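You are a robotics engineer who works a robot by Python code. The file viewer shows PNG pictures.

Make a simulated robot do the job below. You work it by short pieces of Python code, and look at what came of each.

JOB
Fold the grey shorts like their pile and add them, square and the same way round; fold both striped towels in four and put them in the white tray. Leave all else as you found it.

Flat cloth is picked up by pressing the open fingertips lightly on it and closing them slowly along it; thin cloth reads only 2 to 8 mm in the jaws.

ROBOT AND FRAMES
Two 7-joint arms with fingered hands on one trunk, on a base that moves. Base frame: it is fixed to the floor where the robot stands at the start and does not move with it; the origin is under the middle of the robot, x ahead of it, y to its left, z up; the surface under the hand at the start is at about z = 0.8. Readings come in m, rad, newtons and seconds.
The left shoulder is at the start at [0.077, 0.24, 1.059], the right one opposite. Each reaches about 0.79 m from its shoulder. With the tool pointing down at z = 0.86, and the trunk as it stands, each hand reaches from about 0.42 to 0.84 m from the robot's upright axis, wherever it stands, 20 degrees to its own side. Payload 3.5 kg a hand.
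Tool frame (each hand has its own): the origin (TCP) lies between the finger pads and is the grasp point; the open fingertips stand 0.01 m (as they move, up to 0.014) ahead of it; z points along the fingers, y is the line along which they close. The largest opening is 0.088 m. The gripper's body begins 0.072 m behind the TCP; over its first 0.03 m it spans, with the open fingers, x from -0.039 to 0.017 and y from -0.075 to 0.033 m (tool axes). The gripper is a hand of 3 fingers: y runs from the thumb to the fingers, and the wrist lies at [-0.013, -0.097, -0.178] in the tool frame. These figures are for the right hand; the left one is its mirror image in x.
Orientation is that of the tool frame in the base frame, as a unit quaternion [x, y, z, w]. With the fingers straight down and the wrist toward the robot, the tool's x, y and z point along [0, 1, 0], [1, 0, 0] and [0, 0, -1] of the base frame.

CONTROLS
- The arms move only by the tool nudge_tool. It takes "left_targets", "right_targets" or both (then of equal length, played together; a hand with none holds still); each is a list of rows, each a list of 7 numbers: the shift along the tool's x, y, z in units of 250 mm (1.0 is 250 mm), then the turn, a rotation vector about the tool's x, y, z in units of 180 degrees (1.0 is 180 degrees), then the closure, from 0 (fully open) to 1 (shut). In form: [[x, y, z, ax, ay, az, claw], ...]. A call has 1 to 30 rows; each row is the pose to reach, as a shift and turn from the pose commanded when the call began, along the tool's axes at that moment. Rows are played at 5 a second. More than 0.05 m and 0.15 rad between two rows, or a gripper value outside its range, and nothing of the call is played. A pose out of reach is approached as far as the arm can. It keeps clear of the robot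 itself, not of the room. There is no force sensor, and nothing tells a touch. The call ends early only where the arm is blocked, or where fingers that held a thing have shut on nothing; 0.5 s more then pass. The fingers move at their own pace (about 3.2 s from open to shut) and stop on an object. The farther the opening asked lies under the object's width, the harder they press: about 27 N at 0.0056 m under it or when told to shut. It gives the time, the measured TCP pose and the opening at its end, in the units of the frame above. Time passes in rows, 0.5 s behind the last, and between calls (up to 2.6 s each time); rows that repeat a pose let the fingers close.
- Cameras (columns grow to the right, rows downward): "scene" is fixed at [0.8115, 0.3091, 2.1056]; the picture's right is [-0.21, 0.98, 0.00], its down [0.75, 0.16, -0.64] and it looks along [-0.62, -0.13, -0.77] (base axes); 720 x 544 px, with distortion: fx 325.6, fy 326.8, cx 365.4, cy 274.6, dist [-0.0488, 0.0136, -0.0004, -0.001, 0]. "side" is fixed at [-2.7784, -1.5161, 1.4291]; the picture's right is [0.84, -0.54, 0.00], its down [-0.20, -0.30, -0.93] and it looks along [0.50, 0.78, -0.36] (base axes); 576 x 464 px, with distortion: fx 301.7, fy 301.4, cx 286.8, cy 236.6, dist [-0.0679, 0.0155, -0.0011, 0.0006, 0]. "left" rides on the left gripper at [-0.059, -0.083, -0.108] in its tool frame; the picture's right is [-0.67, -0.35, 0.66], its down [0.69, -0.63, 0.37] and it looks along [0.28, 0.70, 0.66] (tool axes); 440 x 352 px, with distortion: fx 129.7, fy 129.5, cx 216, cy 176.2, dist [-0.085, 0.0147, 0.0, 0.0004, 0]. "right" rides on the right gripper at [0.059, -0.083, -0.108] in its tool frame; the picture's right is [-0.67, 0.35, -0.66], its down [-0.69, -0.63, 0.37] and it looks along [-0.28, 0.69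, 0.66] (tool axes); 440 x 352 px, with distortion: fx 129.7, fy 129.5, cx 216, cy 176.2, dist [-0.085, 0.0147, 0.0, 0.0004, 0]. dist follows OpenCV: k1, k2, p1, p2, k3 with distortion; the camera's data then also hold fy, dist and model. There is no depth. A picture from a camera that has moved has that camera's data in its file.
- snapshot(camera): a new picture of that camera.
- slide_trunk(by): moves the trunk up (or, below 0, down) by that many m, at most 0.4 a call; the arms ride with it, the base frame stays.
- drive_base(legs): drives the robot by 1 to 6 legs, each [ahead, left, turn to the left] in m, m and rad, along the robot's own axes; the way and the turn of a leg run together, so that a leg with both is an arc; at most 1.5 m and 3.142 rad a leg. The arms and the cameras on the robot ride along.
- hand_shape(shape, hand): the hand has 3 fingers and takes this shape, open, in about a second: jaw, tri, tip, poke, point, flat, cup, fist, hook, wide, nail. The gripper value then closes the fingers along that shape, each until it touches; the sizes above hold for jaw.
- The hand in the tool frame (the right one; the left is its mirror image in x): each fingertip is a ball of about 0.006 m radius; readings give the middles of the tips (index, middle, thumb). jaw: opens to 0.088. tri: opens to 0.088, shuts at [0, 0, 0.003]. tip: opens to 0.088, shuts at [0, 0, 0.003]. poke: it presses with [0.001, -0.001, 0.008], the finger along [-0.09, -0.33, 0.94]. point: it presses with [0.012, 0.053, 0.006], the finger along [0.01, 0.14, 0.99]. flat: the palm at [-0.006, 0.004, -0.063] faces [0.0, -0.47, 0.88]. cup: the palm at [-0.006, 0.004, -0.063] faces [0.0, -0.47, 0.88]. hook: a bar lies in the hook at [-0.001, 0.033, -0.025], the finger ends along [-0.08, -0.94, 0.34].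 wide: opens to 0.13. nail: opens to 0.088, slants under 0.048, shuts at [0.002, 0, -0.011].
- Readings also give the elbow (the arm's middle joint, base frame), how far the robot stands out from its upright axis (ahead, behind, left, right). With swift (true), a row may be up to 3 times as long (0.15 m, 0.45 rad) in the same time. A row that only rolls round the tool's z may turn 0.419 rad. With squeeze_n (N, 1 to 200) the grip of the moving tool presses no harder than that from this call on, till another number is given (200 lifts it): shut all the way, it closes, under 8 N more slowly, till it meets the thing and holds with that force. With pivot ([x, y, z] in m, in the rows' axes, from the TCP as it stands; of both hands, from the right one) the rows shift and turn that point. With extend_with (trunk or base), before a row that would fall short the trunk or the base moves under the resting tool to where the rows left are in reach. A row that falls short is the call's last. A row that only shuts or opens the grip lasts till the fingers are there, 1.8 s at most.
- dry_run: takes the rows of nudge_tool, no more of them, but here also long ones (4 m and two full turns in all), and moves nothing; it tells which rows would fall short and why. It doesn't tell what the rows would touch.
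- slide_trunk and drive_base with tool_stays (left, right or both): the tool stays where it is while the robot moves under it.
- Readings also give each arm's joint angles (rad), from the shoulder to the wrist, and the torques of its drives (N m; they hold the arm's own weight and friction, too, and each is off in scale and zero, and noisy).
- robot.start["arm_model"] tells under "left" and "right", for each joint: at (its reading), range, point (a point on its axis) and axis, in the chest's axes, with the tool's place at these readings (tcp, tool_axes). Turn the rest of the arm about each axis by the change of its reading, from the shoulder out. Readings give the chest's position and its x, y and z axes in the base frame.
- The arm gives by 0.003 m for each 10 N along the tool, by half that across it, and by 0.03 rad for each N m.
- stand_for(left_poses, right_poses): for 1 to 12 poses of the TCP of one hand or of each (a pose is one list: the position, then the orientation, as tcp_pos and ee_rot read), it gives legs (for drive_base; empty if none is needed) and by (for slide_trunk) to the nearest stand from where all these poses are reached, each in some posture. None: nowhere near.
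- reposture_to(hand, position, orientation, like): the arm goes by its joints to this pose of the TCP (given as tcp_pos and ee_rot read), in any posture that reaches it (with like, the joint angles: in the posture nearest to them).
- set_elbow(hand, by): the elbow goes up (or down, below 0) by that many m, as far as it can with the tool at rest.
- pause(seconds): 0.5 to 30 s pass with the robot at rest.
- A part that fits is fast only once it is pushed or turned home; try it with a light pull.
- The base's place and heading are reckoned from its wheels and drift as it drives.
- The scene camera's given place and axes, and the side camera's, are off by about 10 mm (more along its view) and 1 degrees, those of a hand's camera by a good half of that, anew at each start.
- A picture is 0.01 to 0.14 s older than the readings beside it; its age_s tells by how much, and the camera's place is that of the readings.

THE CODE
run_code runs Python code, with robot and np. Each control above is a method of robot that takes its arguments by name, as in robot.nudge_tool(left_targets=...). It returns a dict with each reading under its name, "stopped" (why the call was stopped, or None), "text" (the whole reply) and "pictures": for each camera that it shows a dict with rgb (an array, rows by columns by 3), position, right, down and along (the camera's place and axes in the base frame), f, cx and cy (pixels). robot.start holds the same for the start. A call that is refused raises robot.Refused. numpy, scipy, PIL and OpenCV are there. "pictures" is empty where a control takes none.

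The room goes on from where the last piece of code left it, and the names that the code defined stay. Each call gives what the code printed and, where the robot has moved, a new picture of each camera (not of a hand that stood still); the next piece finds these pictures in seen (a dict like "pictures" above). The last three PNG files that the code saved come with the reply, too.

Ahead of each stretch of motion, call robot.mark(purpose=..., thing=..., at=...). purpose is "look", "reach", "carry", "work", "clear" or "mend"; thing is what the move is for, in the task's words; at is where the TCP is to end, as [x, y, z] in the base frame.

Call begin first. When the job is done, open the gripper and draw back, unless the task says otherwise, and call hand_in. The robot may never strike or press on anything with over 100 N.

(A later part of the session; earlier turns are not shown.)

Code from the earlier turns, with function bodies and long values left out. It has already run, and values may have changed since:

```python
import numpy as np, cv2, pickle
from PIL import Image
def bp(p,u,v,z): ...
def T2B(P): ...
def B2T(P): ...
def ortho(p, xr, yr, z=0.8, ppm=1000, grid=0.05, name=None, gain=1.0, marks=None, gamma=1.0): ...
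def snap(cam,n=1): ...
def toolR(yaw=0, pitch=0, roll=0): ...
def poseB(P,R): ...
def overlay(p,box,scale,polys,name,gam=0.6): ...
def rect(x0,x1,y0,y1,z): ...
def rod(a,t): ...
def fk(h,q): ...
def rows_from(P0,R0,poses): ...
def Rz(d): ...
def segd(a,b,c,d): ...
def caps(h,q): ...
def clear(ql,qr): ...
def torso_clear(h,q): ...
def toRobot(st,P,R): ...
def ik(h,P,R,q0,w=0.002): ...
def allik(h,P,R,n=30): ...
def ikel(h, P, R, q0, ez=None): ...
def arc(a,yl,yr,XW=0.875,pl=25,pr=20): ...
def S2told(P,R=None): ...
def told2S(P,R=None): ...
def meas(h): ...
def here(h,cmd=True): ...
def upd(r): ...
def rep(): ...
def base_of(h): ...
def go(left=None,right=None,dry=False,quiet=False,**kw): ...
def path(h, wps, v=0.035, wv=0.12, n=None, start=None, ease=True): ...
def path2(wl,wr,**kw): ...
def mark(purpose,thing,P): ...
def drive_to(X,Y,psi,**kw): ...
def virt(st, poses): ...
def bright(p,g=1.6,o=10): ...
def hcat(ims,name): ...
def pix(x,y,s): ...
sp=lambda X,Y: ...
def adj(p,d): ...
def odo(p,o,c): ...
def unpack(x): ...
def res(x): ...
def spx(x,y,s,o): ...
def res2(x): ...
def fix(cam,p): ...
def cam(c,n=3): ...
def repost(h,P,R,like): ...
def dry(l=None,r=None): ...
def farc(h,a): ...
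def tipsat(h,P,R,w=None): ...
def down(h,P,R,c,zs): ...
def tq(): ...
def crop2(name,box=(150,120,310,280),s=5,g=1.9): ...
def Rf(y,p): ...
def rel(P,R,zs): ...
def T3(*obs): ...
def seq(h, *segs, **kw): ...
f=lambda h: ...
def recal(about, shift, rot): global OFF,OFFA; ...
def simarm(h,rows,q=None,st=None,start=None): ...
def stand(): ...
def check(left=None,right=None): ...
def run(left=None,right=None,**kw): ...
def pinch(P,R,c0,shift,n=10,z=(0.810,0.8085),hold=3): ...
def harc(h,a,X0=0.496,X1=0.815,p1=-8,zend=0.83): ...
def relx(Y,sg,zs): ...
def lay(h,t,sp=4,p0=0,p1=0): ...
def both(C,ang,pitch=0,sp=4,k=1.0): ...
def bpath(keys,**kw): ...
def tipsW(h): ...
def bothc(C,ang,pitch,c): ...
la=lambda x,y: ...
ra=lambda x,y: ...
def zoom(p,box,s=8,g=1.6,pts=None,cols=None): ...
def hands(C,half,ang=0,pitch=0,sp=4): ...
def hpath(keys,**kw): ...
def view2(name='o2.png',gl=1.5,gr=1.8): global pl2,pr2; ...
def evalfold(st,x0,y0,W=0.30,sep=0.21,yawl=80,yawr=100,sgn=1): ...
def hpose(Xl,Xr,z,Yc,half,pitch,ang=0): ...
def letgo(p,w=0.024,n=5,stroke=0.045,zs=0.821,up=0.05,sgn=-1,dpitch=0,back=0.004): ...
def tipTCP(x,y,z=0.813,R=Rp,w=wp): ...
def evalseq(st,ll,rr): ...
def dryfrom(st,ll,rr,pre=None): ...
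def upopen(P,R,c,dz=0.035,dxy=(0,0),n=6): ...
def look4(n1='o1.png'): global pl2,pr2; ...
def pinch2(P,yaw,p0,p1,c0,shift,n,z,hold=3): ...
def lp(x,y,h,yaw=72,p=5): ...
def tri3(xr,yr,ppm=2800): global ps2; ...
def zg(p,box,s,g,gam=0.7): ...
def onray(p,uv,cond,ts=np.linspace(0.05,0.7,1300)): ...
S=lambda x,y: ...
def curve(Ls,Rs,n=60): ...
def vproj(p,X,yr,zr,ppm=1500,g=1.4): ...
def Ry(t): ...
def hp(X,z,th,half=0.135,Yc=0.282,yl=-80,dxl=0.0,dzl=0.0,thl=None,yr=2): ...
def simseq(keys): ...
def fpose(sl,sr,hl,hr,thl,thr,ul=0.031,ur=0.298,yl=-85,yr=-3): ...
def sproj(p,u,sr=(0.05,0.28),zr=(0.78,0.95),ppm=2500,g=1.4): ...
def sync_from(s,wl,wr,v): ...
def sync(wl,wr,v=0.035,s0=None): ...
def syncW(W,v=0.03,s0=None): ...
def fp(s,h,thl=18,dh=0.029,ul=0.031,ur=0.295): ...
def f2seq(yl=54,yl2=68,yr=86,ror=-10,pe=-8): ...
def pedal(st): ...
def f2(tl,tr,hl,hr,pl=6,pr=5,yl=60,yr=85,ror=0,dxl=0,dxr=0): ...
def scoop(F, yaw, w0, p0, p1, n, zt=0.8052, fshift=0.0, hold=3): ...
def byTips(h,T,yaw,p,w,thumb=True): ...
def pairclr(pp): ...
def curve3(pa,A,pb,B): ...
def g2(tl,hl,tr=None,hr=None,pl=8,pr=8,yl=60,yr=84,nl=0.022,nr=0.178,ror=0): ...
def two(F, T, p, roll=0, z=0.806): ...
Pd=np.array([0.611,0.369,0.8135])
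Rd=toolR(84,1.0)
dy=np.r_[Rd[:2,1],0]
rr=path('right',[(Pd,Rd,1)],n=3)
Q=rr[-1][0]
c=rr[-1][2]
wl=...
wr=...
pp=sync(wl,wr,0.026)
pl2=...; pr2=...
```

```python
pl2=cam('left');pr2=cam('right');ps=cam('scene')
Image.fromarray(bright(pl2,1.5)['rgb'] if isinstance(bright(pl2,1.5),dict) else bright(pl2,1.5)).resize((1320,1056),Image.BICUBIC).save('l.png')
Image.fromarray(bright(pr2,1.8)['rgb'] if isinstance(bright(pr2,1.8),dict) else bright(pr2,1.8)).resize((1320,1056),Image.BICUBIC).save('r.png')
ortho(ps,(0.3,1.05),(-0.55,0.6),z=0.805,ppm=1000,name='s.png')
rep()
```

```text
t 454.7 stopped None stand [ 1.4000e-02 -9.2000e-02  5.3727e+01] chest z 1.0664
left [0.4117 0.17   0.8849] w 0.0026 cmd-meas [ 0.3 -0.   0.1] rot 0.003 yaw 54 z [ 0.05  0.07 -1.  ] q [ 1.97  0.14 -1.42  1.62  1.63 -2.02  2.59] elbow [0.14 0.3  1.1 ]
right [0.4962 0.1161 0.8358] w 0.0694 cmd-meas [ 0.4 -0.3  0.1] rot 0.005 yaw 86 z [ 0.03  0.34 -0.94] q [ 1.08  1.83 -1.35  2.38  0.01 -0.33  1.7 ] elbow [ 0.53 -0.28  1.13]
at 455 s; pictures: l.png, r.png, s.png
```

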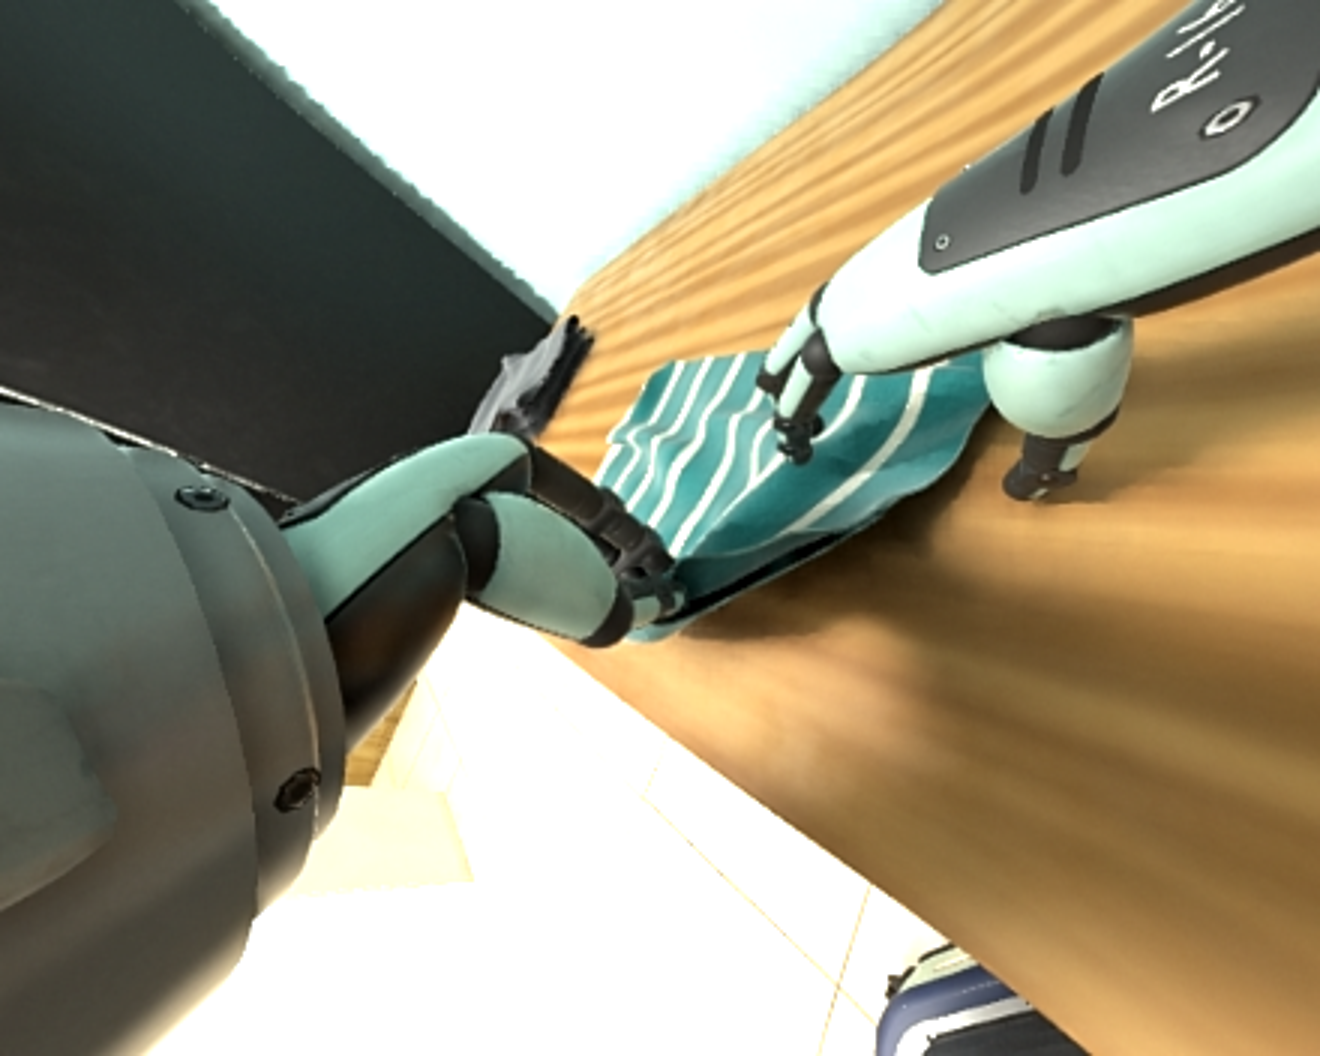

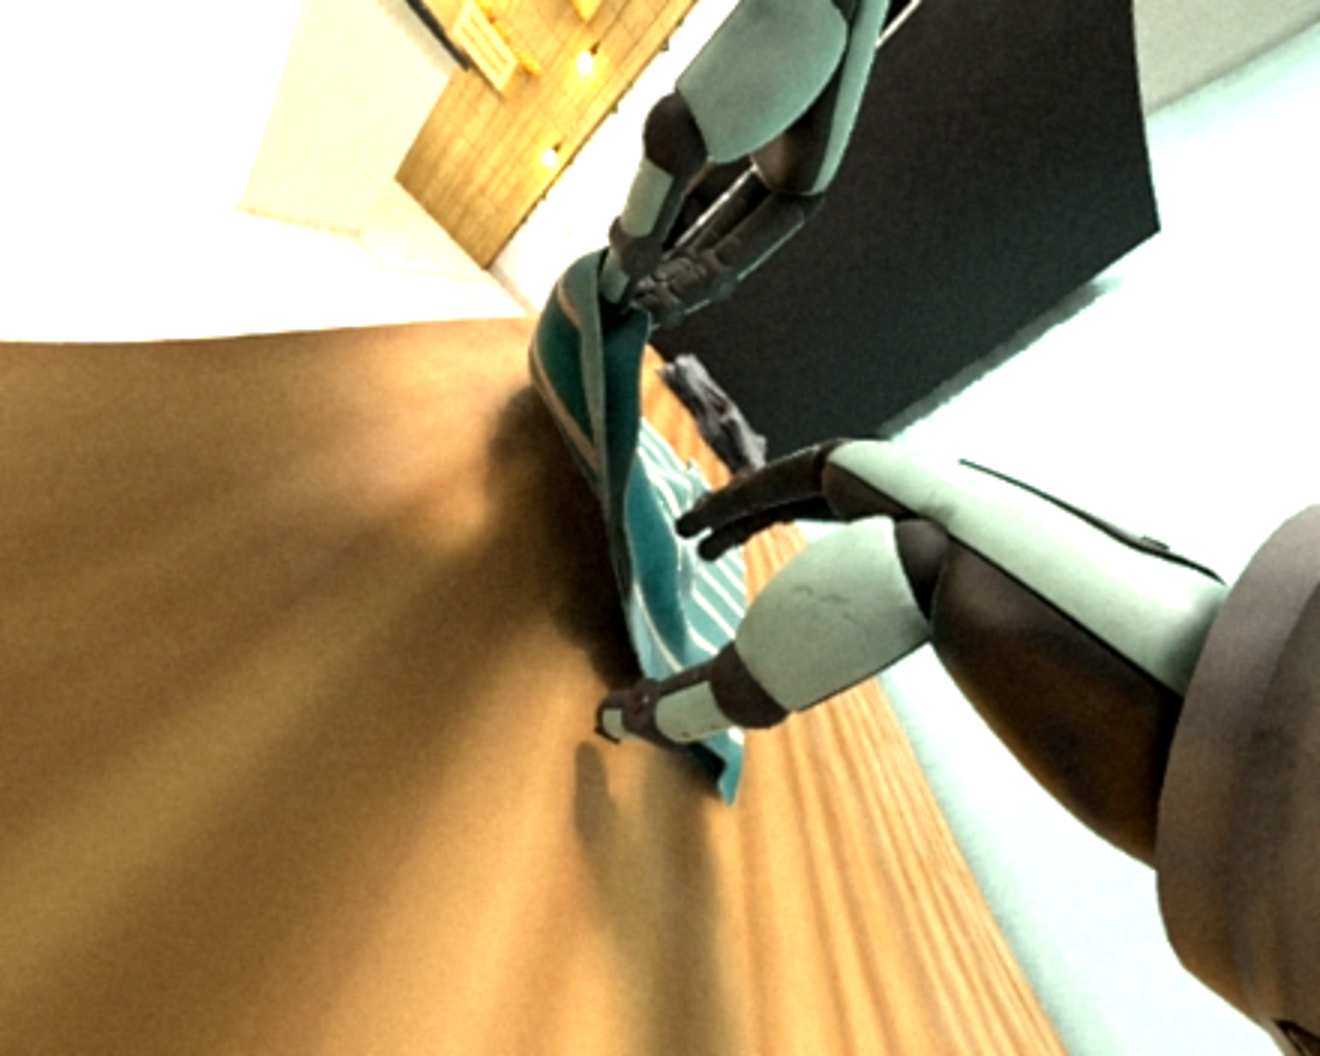

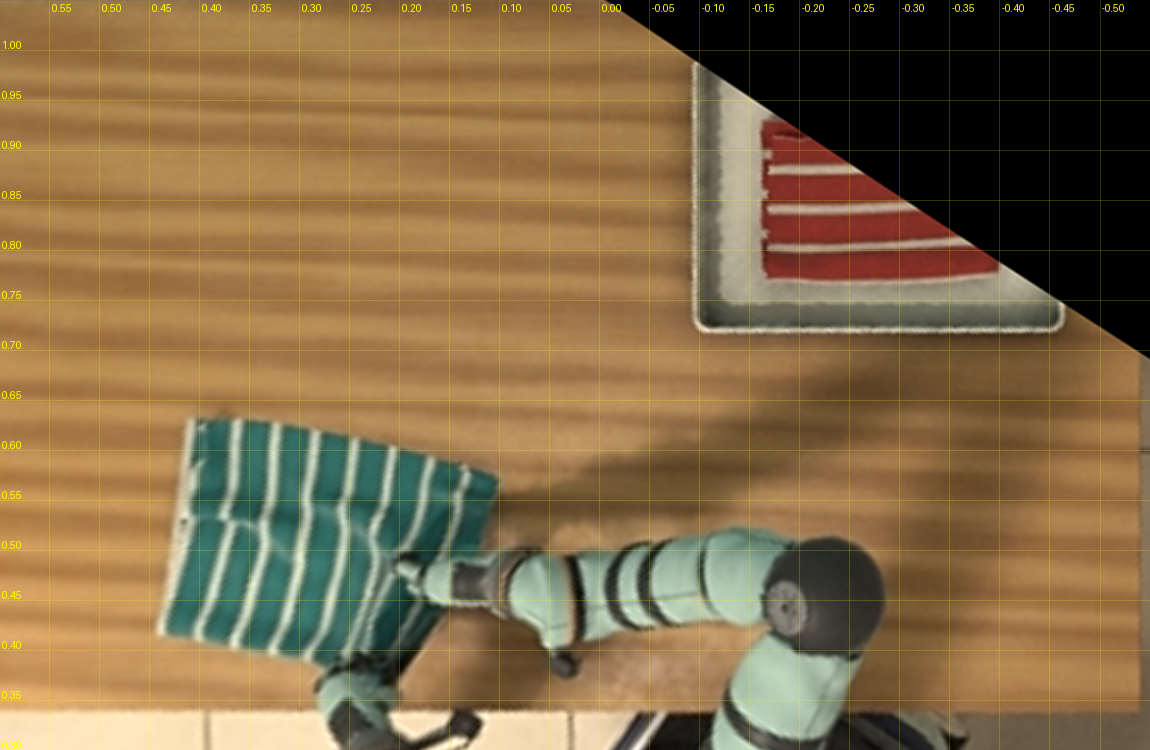

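```python
zg(pl2,(200,100,380,230),7,1.6).save('l.png')
zg(pr2,(160,70,280,280),6,2.0).save('r.png')
```

```text
at 455 s; pictures: l.png, r.png
```

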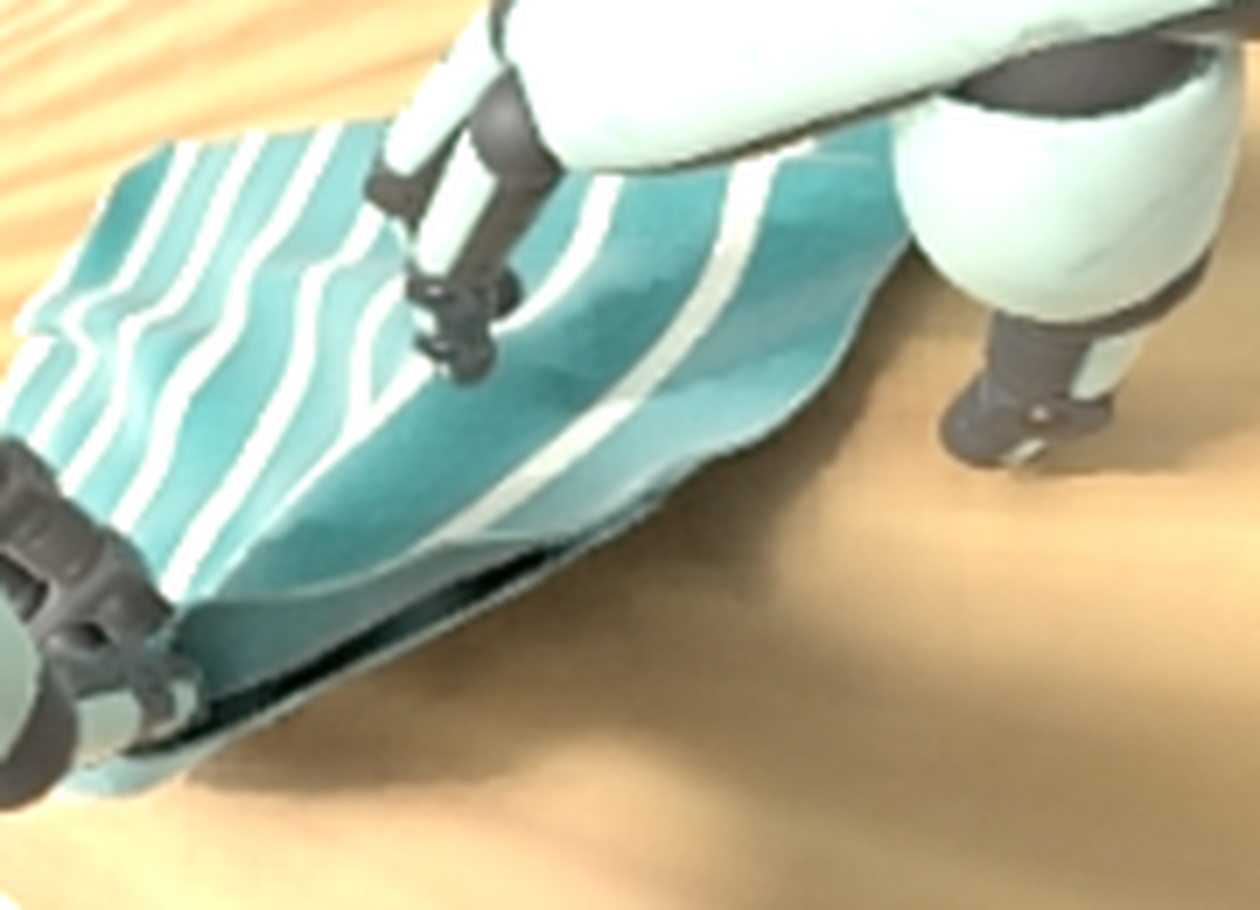

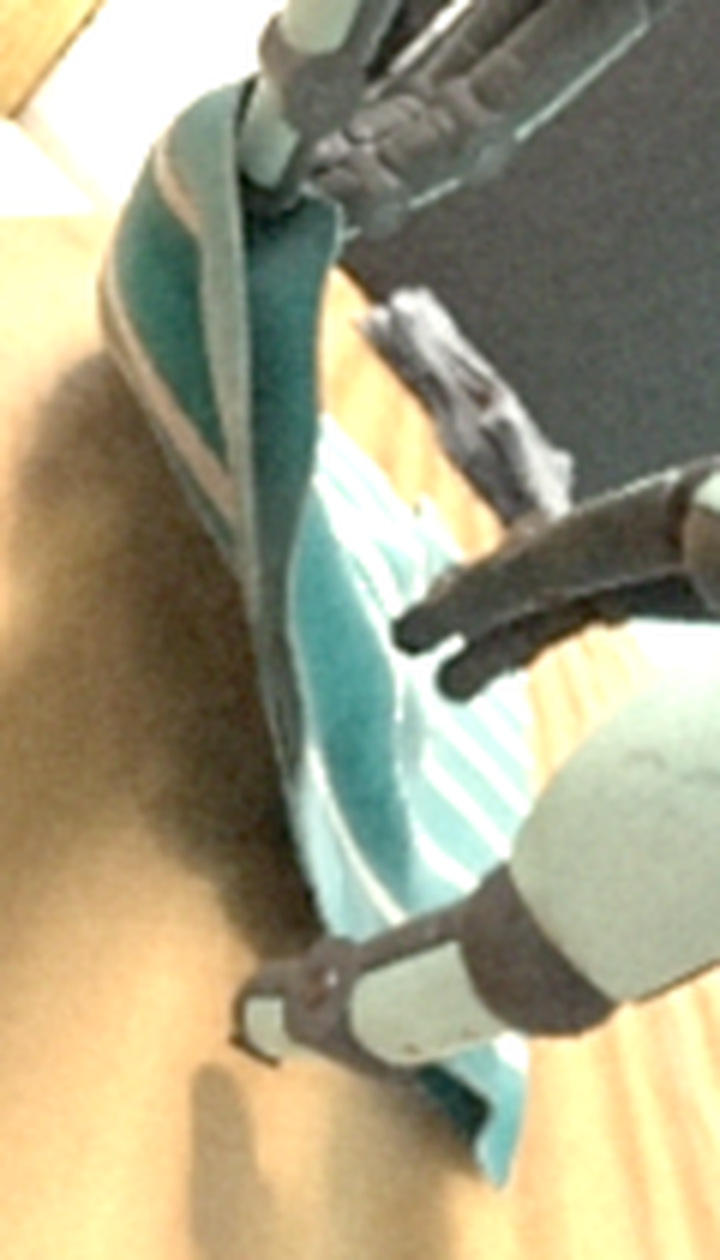

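```python
A=[(200+x/7-0.5+0.07,100+y/7-0.5+0.07) for x,y in [(200,755),(280,715),(360,673),(440,630),(560,565),(680,480),(760,440),(830,375),(870,300),(910,245)]]
B=[(160+x/6-0.5+0.08,70+y/6-0.5+0.08) for x,y in [(240,100),(245,300),(248,450),(250,600),(265,700),(290,810),(310,890),(325,940),(370,1010),(415,1075),(470,1160),(500,1190)]]
curve3(pl2,A,pr2,B)
for x,y in [(415,1075),(470,1160),(500,1190)]:
    print(np.round(B2T(bp(pr2,160+x/6-0.42,70+y/6-0.42,0.804)),3))
print(np.round(tipsat('right',*here('right',False)),4)); print(np.round(tipsat('left',*here('left',False)),4))
hcat([ortho(pl2,(0.36,0.68),(0.03,0.47),z=0.806,ppm=1800,gain=1.3,grid=0.02),ortho(ps,(0.36,0.68),(0.03,0.47),z=0.806,ppm=1800,gain=1.3,grid=0.02)],'o.png')
```

```text
[0.4041 0.1533 0.8867] 0.09
[0.4139 0.1488 0.8783] 0.04
[0.4246 0.1445 0.8688] 0.05
[0.4364 0.1402 0.8582] 0.11
[0.4563 0.1327 0.8402] 0.13
[0.4816 0.1231 0.8234] 0.16
[0.4918 0.1125 0.8202] 0.07
[0.5112 0.106  0.8103] 0.11
[0.5313 0.1029 0.8049] 0.07
[0.5445 0.098  0.8037] 0.13
[0.545 0.097 0.804]
[0.561 0.087 0.804]
[0.571 0.085 0.804]
[[0.4938 0.1556 0.8457]
 [0.5091 0.1551 0.8476]
 [0.4936 0.078  0.8191]]
[[0.4199 0.1737 0.8823]
 [0.4078 0.1795 0.8826]
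 [0.4096 0.1651 0.8835]]
at 455 s; pictures: o.png
```

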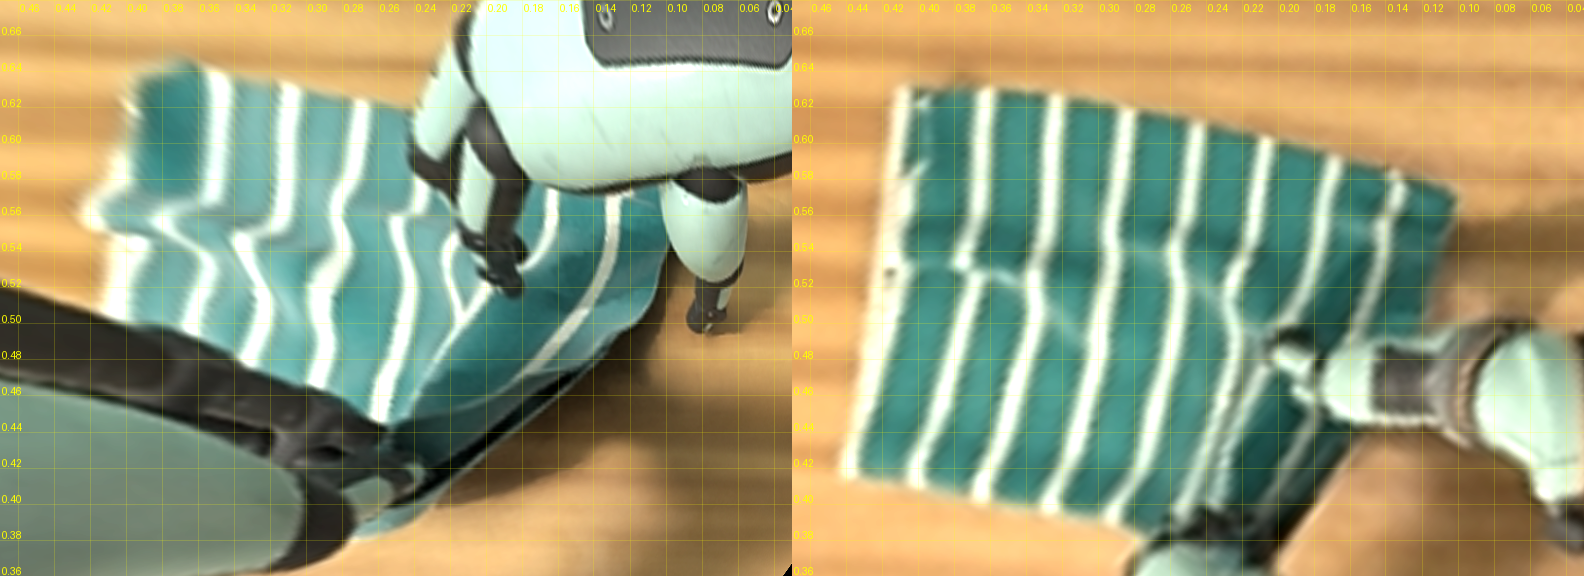

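```python
wr=[byTips('right',(0.484,0.096,0.8095),86,23,0.07),byTips('right',(0.482,0.116,0.8075),85,25,0.07),byTips('right',(0.489,0.129,0.8072),84,26,0.07),byTips('right',(0.505,0.127,0.8072),83,26,0.068)]
rr=path('right',wr,v=0.009)
PL0=here('left');ll=[(PL0[0],PL0[1],1)]*len(rr)
print(len(rr),pairclr({'left':ll,'right':rr}))
for w_ in wr: print(np.round(tipsat('right',w_[0],w_[1],(1-w_[2])*0.088),3).tolist())
mark('reach','teal towel hems',wr[-1][0])
run(None,rr)
view2()
zg(pl2,(200,100,380,230),7,1.6).save('l.png')
zg(pr2,(140,70,280,260),6,2.0).save('r.png')
```

```text
10 0.034589446265239306
[[0.484, 0.173, 0.839], [0.499, 0.171, 0.841], [0.484, 0.096, 0.809]]
[[0.483, 0.191, 0.84], [0.498, 0.189, 0.842], [0.482, 0.116, 0.807]]
[[0.492, 0.204, 0.841], [0.507, 0.202, 0.843], [0.489, 0.129, 0.807]]
[[0.509, 0.2, 0.84], [0.524, 0.197, 0.842], [0.505, 0.127, 0.807]]
every row is in reach | right n10 elbow z>=1.08 Y -0.27..-0.24 j4<=2.39 err 0.000
t 457.2 stopped None stand [ 1.4000e-02 -9.1000e-02  5.3727e+01] chest z 1.066
left [0.4115 0.17   0.8849] w 0.0026 cmd-meas [0.5 0.  0.1] rot 0.003 yaw 54 z [ 0.05  0.07 -1.  ] q [ 1.97  0.14 -1.42  1.62  1.64 -2.02  2.59] elbow [0.14 0.3  1.1 ]
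right [0.5081 0.162  0.8272] w 0.068 cmd-meas [ 1.2 -0.2 -0.7] rot 0.006 yaw 83 z [ 0.05  0.43 -0.9 ] q [ 1.08  1.67 -1.33  2.28 -0.12 -0.46  1.89] elbow [ 0.55 -0.25  1.09]
at 457 s; pictures: scene, right, side, o2.png, l.png, r.png
```

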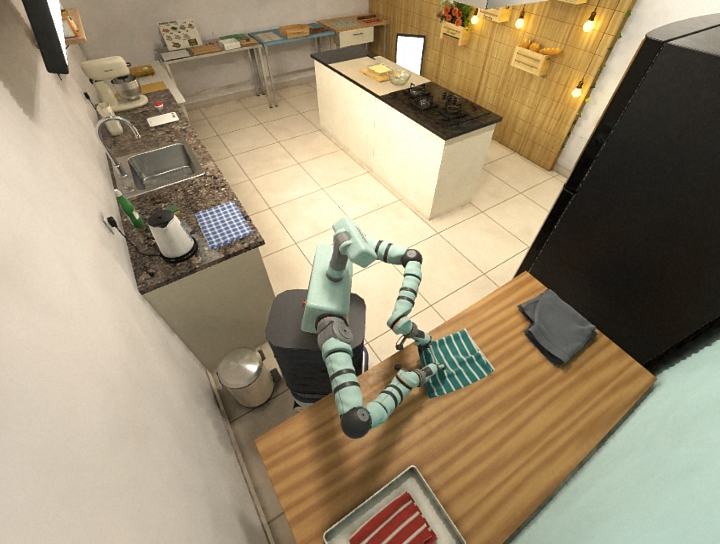

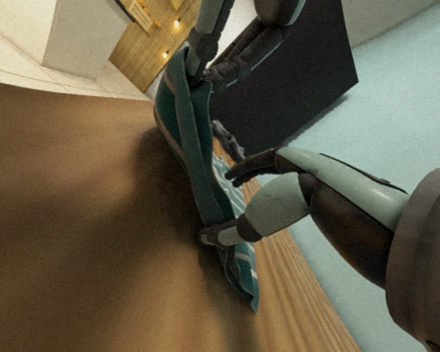

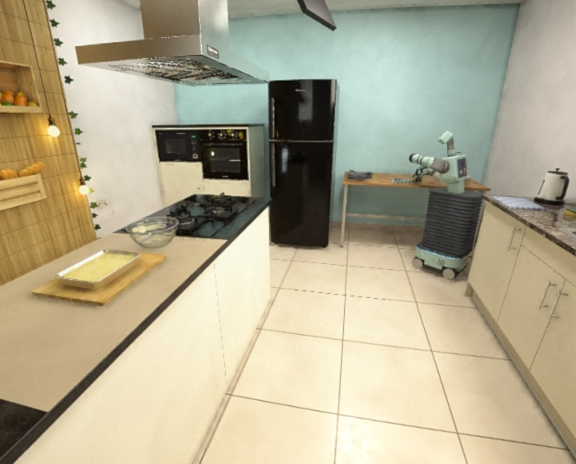

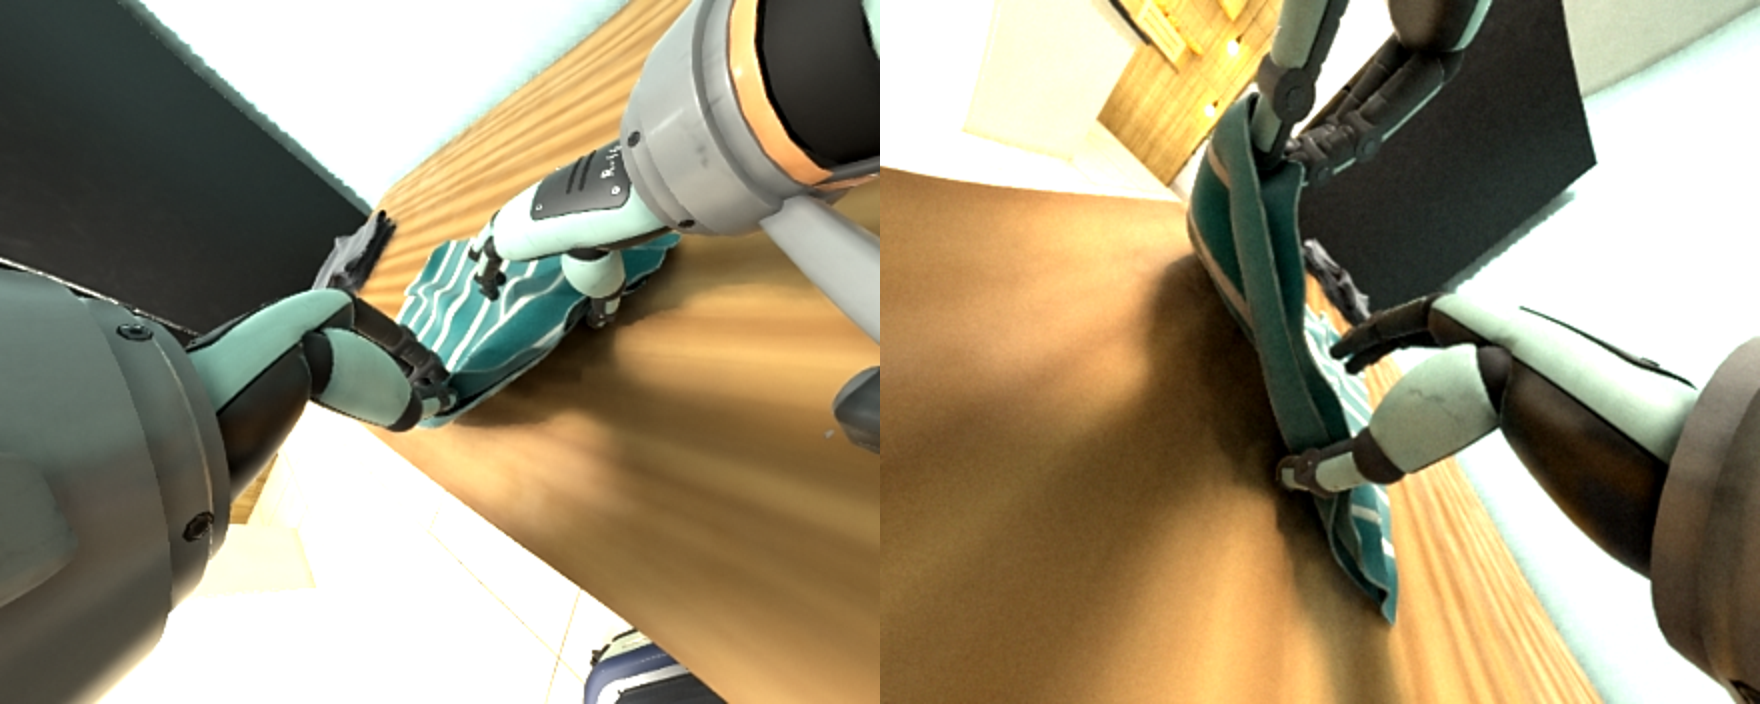

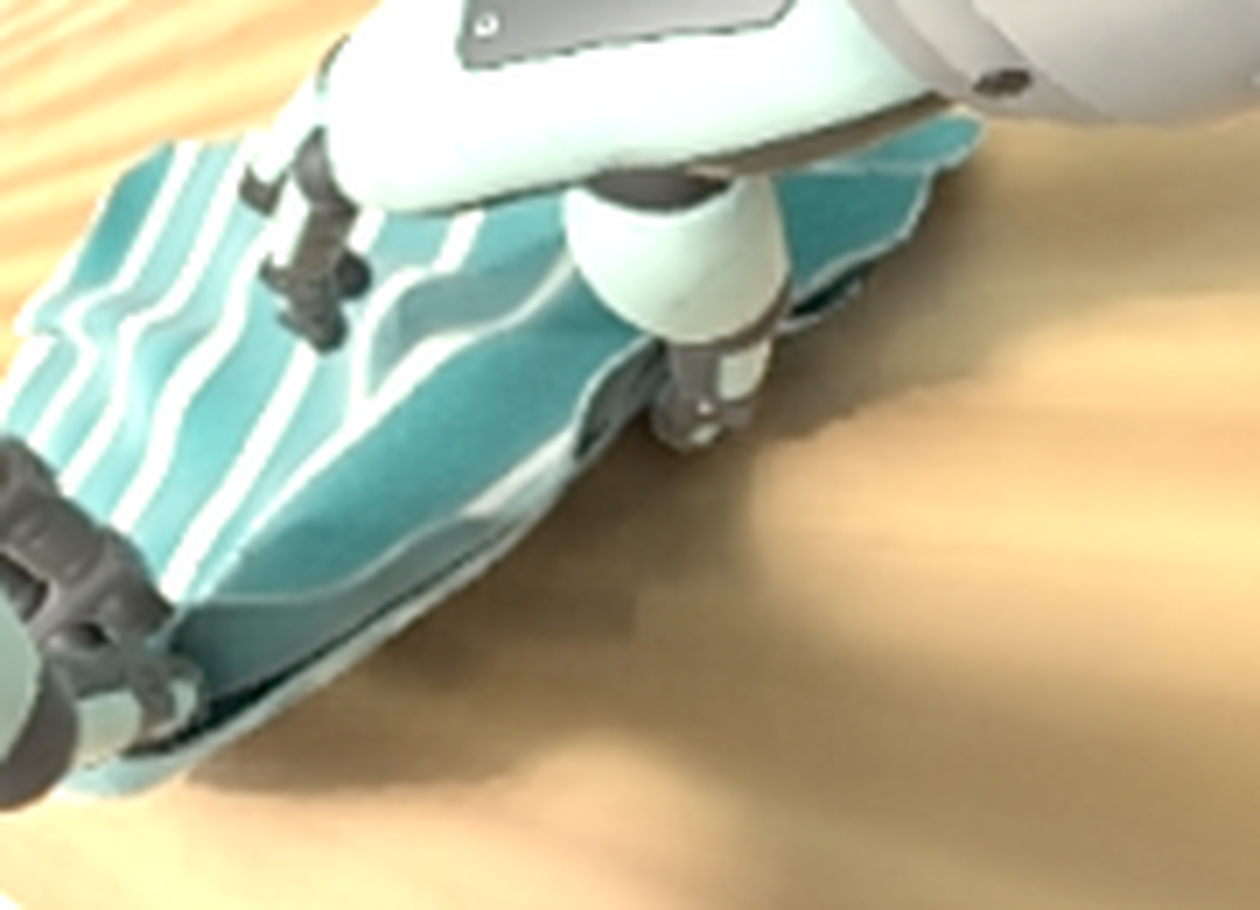

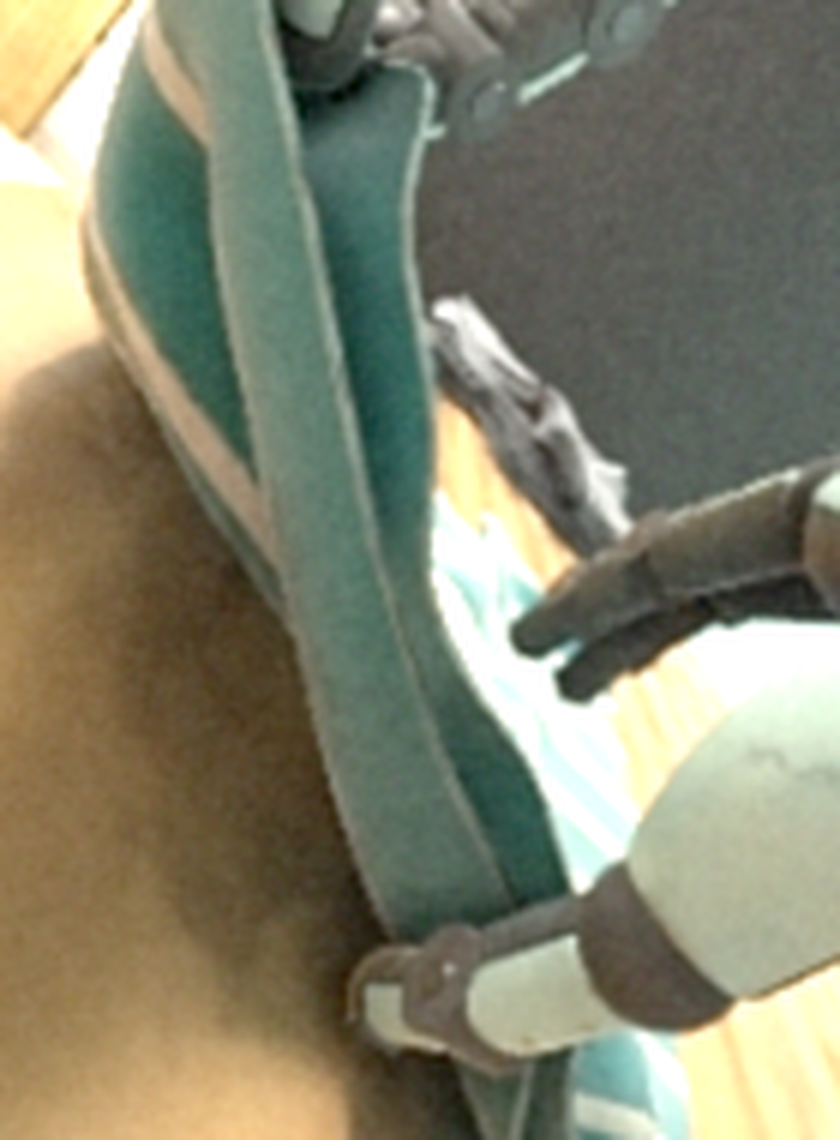

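```python
zg(pr2,(180,200,290,330),9,2.2).save('r.png')
print(T3((pr2,(255.5,311)),(pl2,(200+985/7-0.43,100+125/7-0.43))))
```

```text
(array([0.5749, 0.0883, 0.8008]), [array([-0.4, -0.9]), array([ 0.6, -0.3])])
at 457 s; pictures: r.png
```

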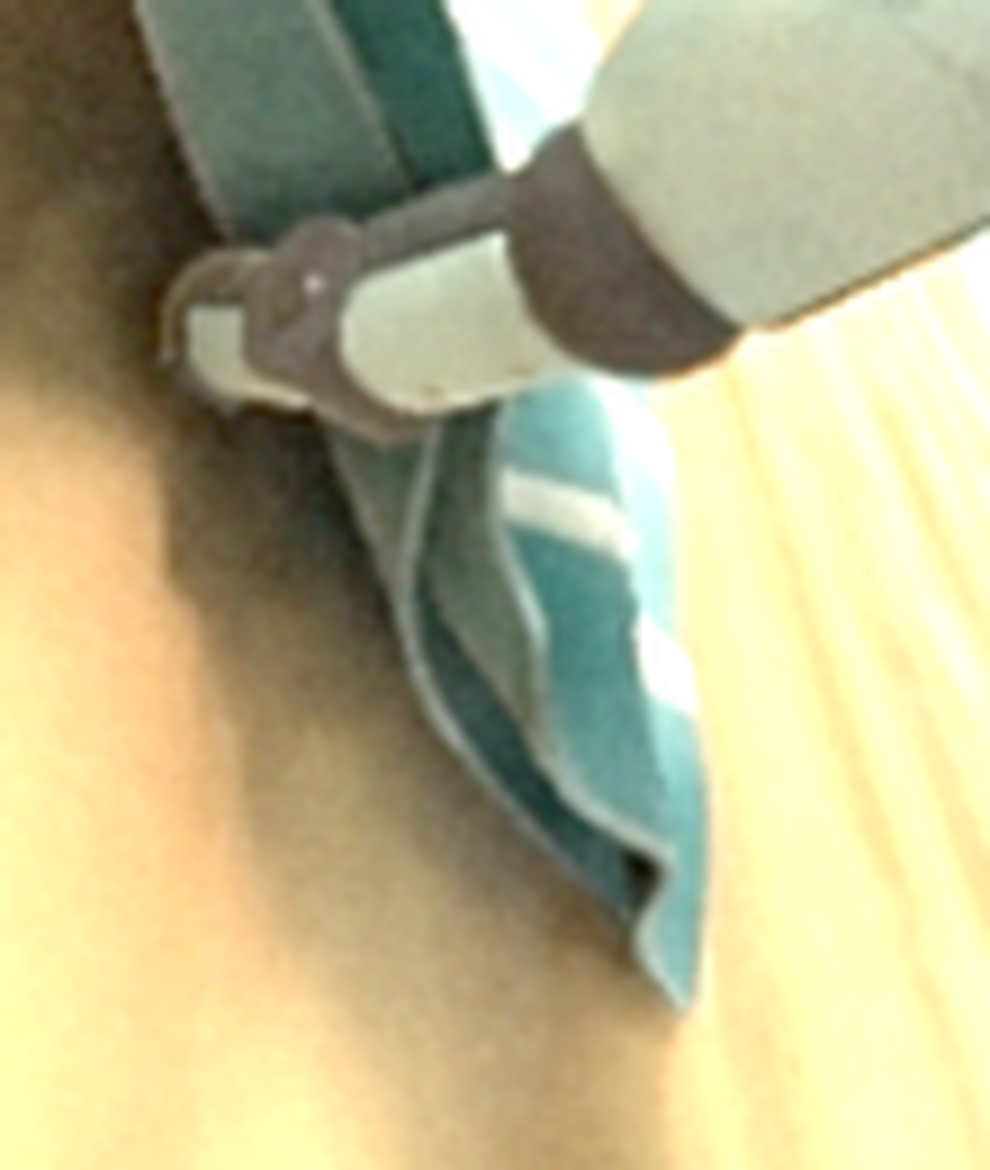

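```python
wr=[byTips('right',(0.525,0.122,0.8072),82,26,0.058),byTips('right',(0.547,0.117,0.8072),81,27,0.048)]
rr=path('right',wr,v=0.007)
mark('reach','teal towel hems',wr[-1][0])
run(None,rr)
view2()
zg(pl2,(220,90,380,200),8,1.6).save('l.png')
zg(pr2,(160,130,300,300),7,2.2).save('r.png')
```

```text
every row is in reach | right n8 elbow z>=1.09 Y -0.26..-0.25 j4<=2.28 err 0.000
t 459.3 stopped None stand [ 1.4000e-02 -9.2000e-02  5.3727e+01] chest z 1.066
left [0.4114 0.17   0.885 ] w 0.0026 cmd-meas [ 0.6 -0.  -0. ] rot 0.003 yaw 54 z [ 0.05  0.07 -1.  ] q [ 1.97  0.14 -1.42  1.62  1.64 -2.02  2.59] elbow [0.14 0.3  1.1 ]
right [0.5503 0.1428 0.8229] w 0.0466 cmd-meas [ 0.8 -0.3 -0.3] rot 0.003 yaw 81 z [ 0.07  0.45 -0.89] q [ 0.89  1.73 -1.18  2.18 -0.41 -0.33  2.1 ] elbow [ 0.54 -0.27  1.1 ]
at 459 s; pictures: scene, right, side, o2.png, l.png, r.png
```

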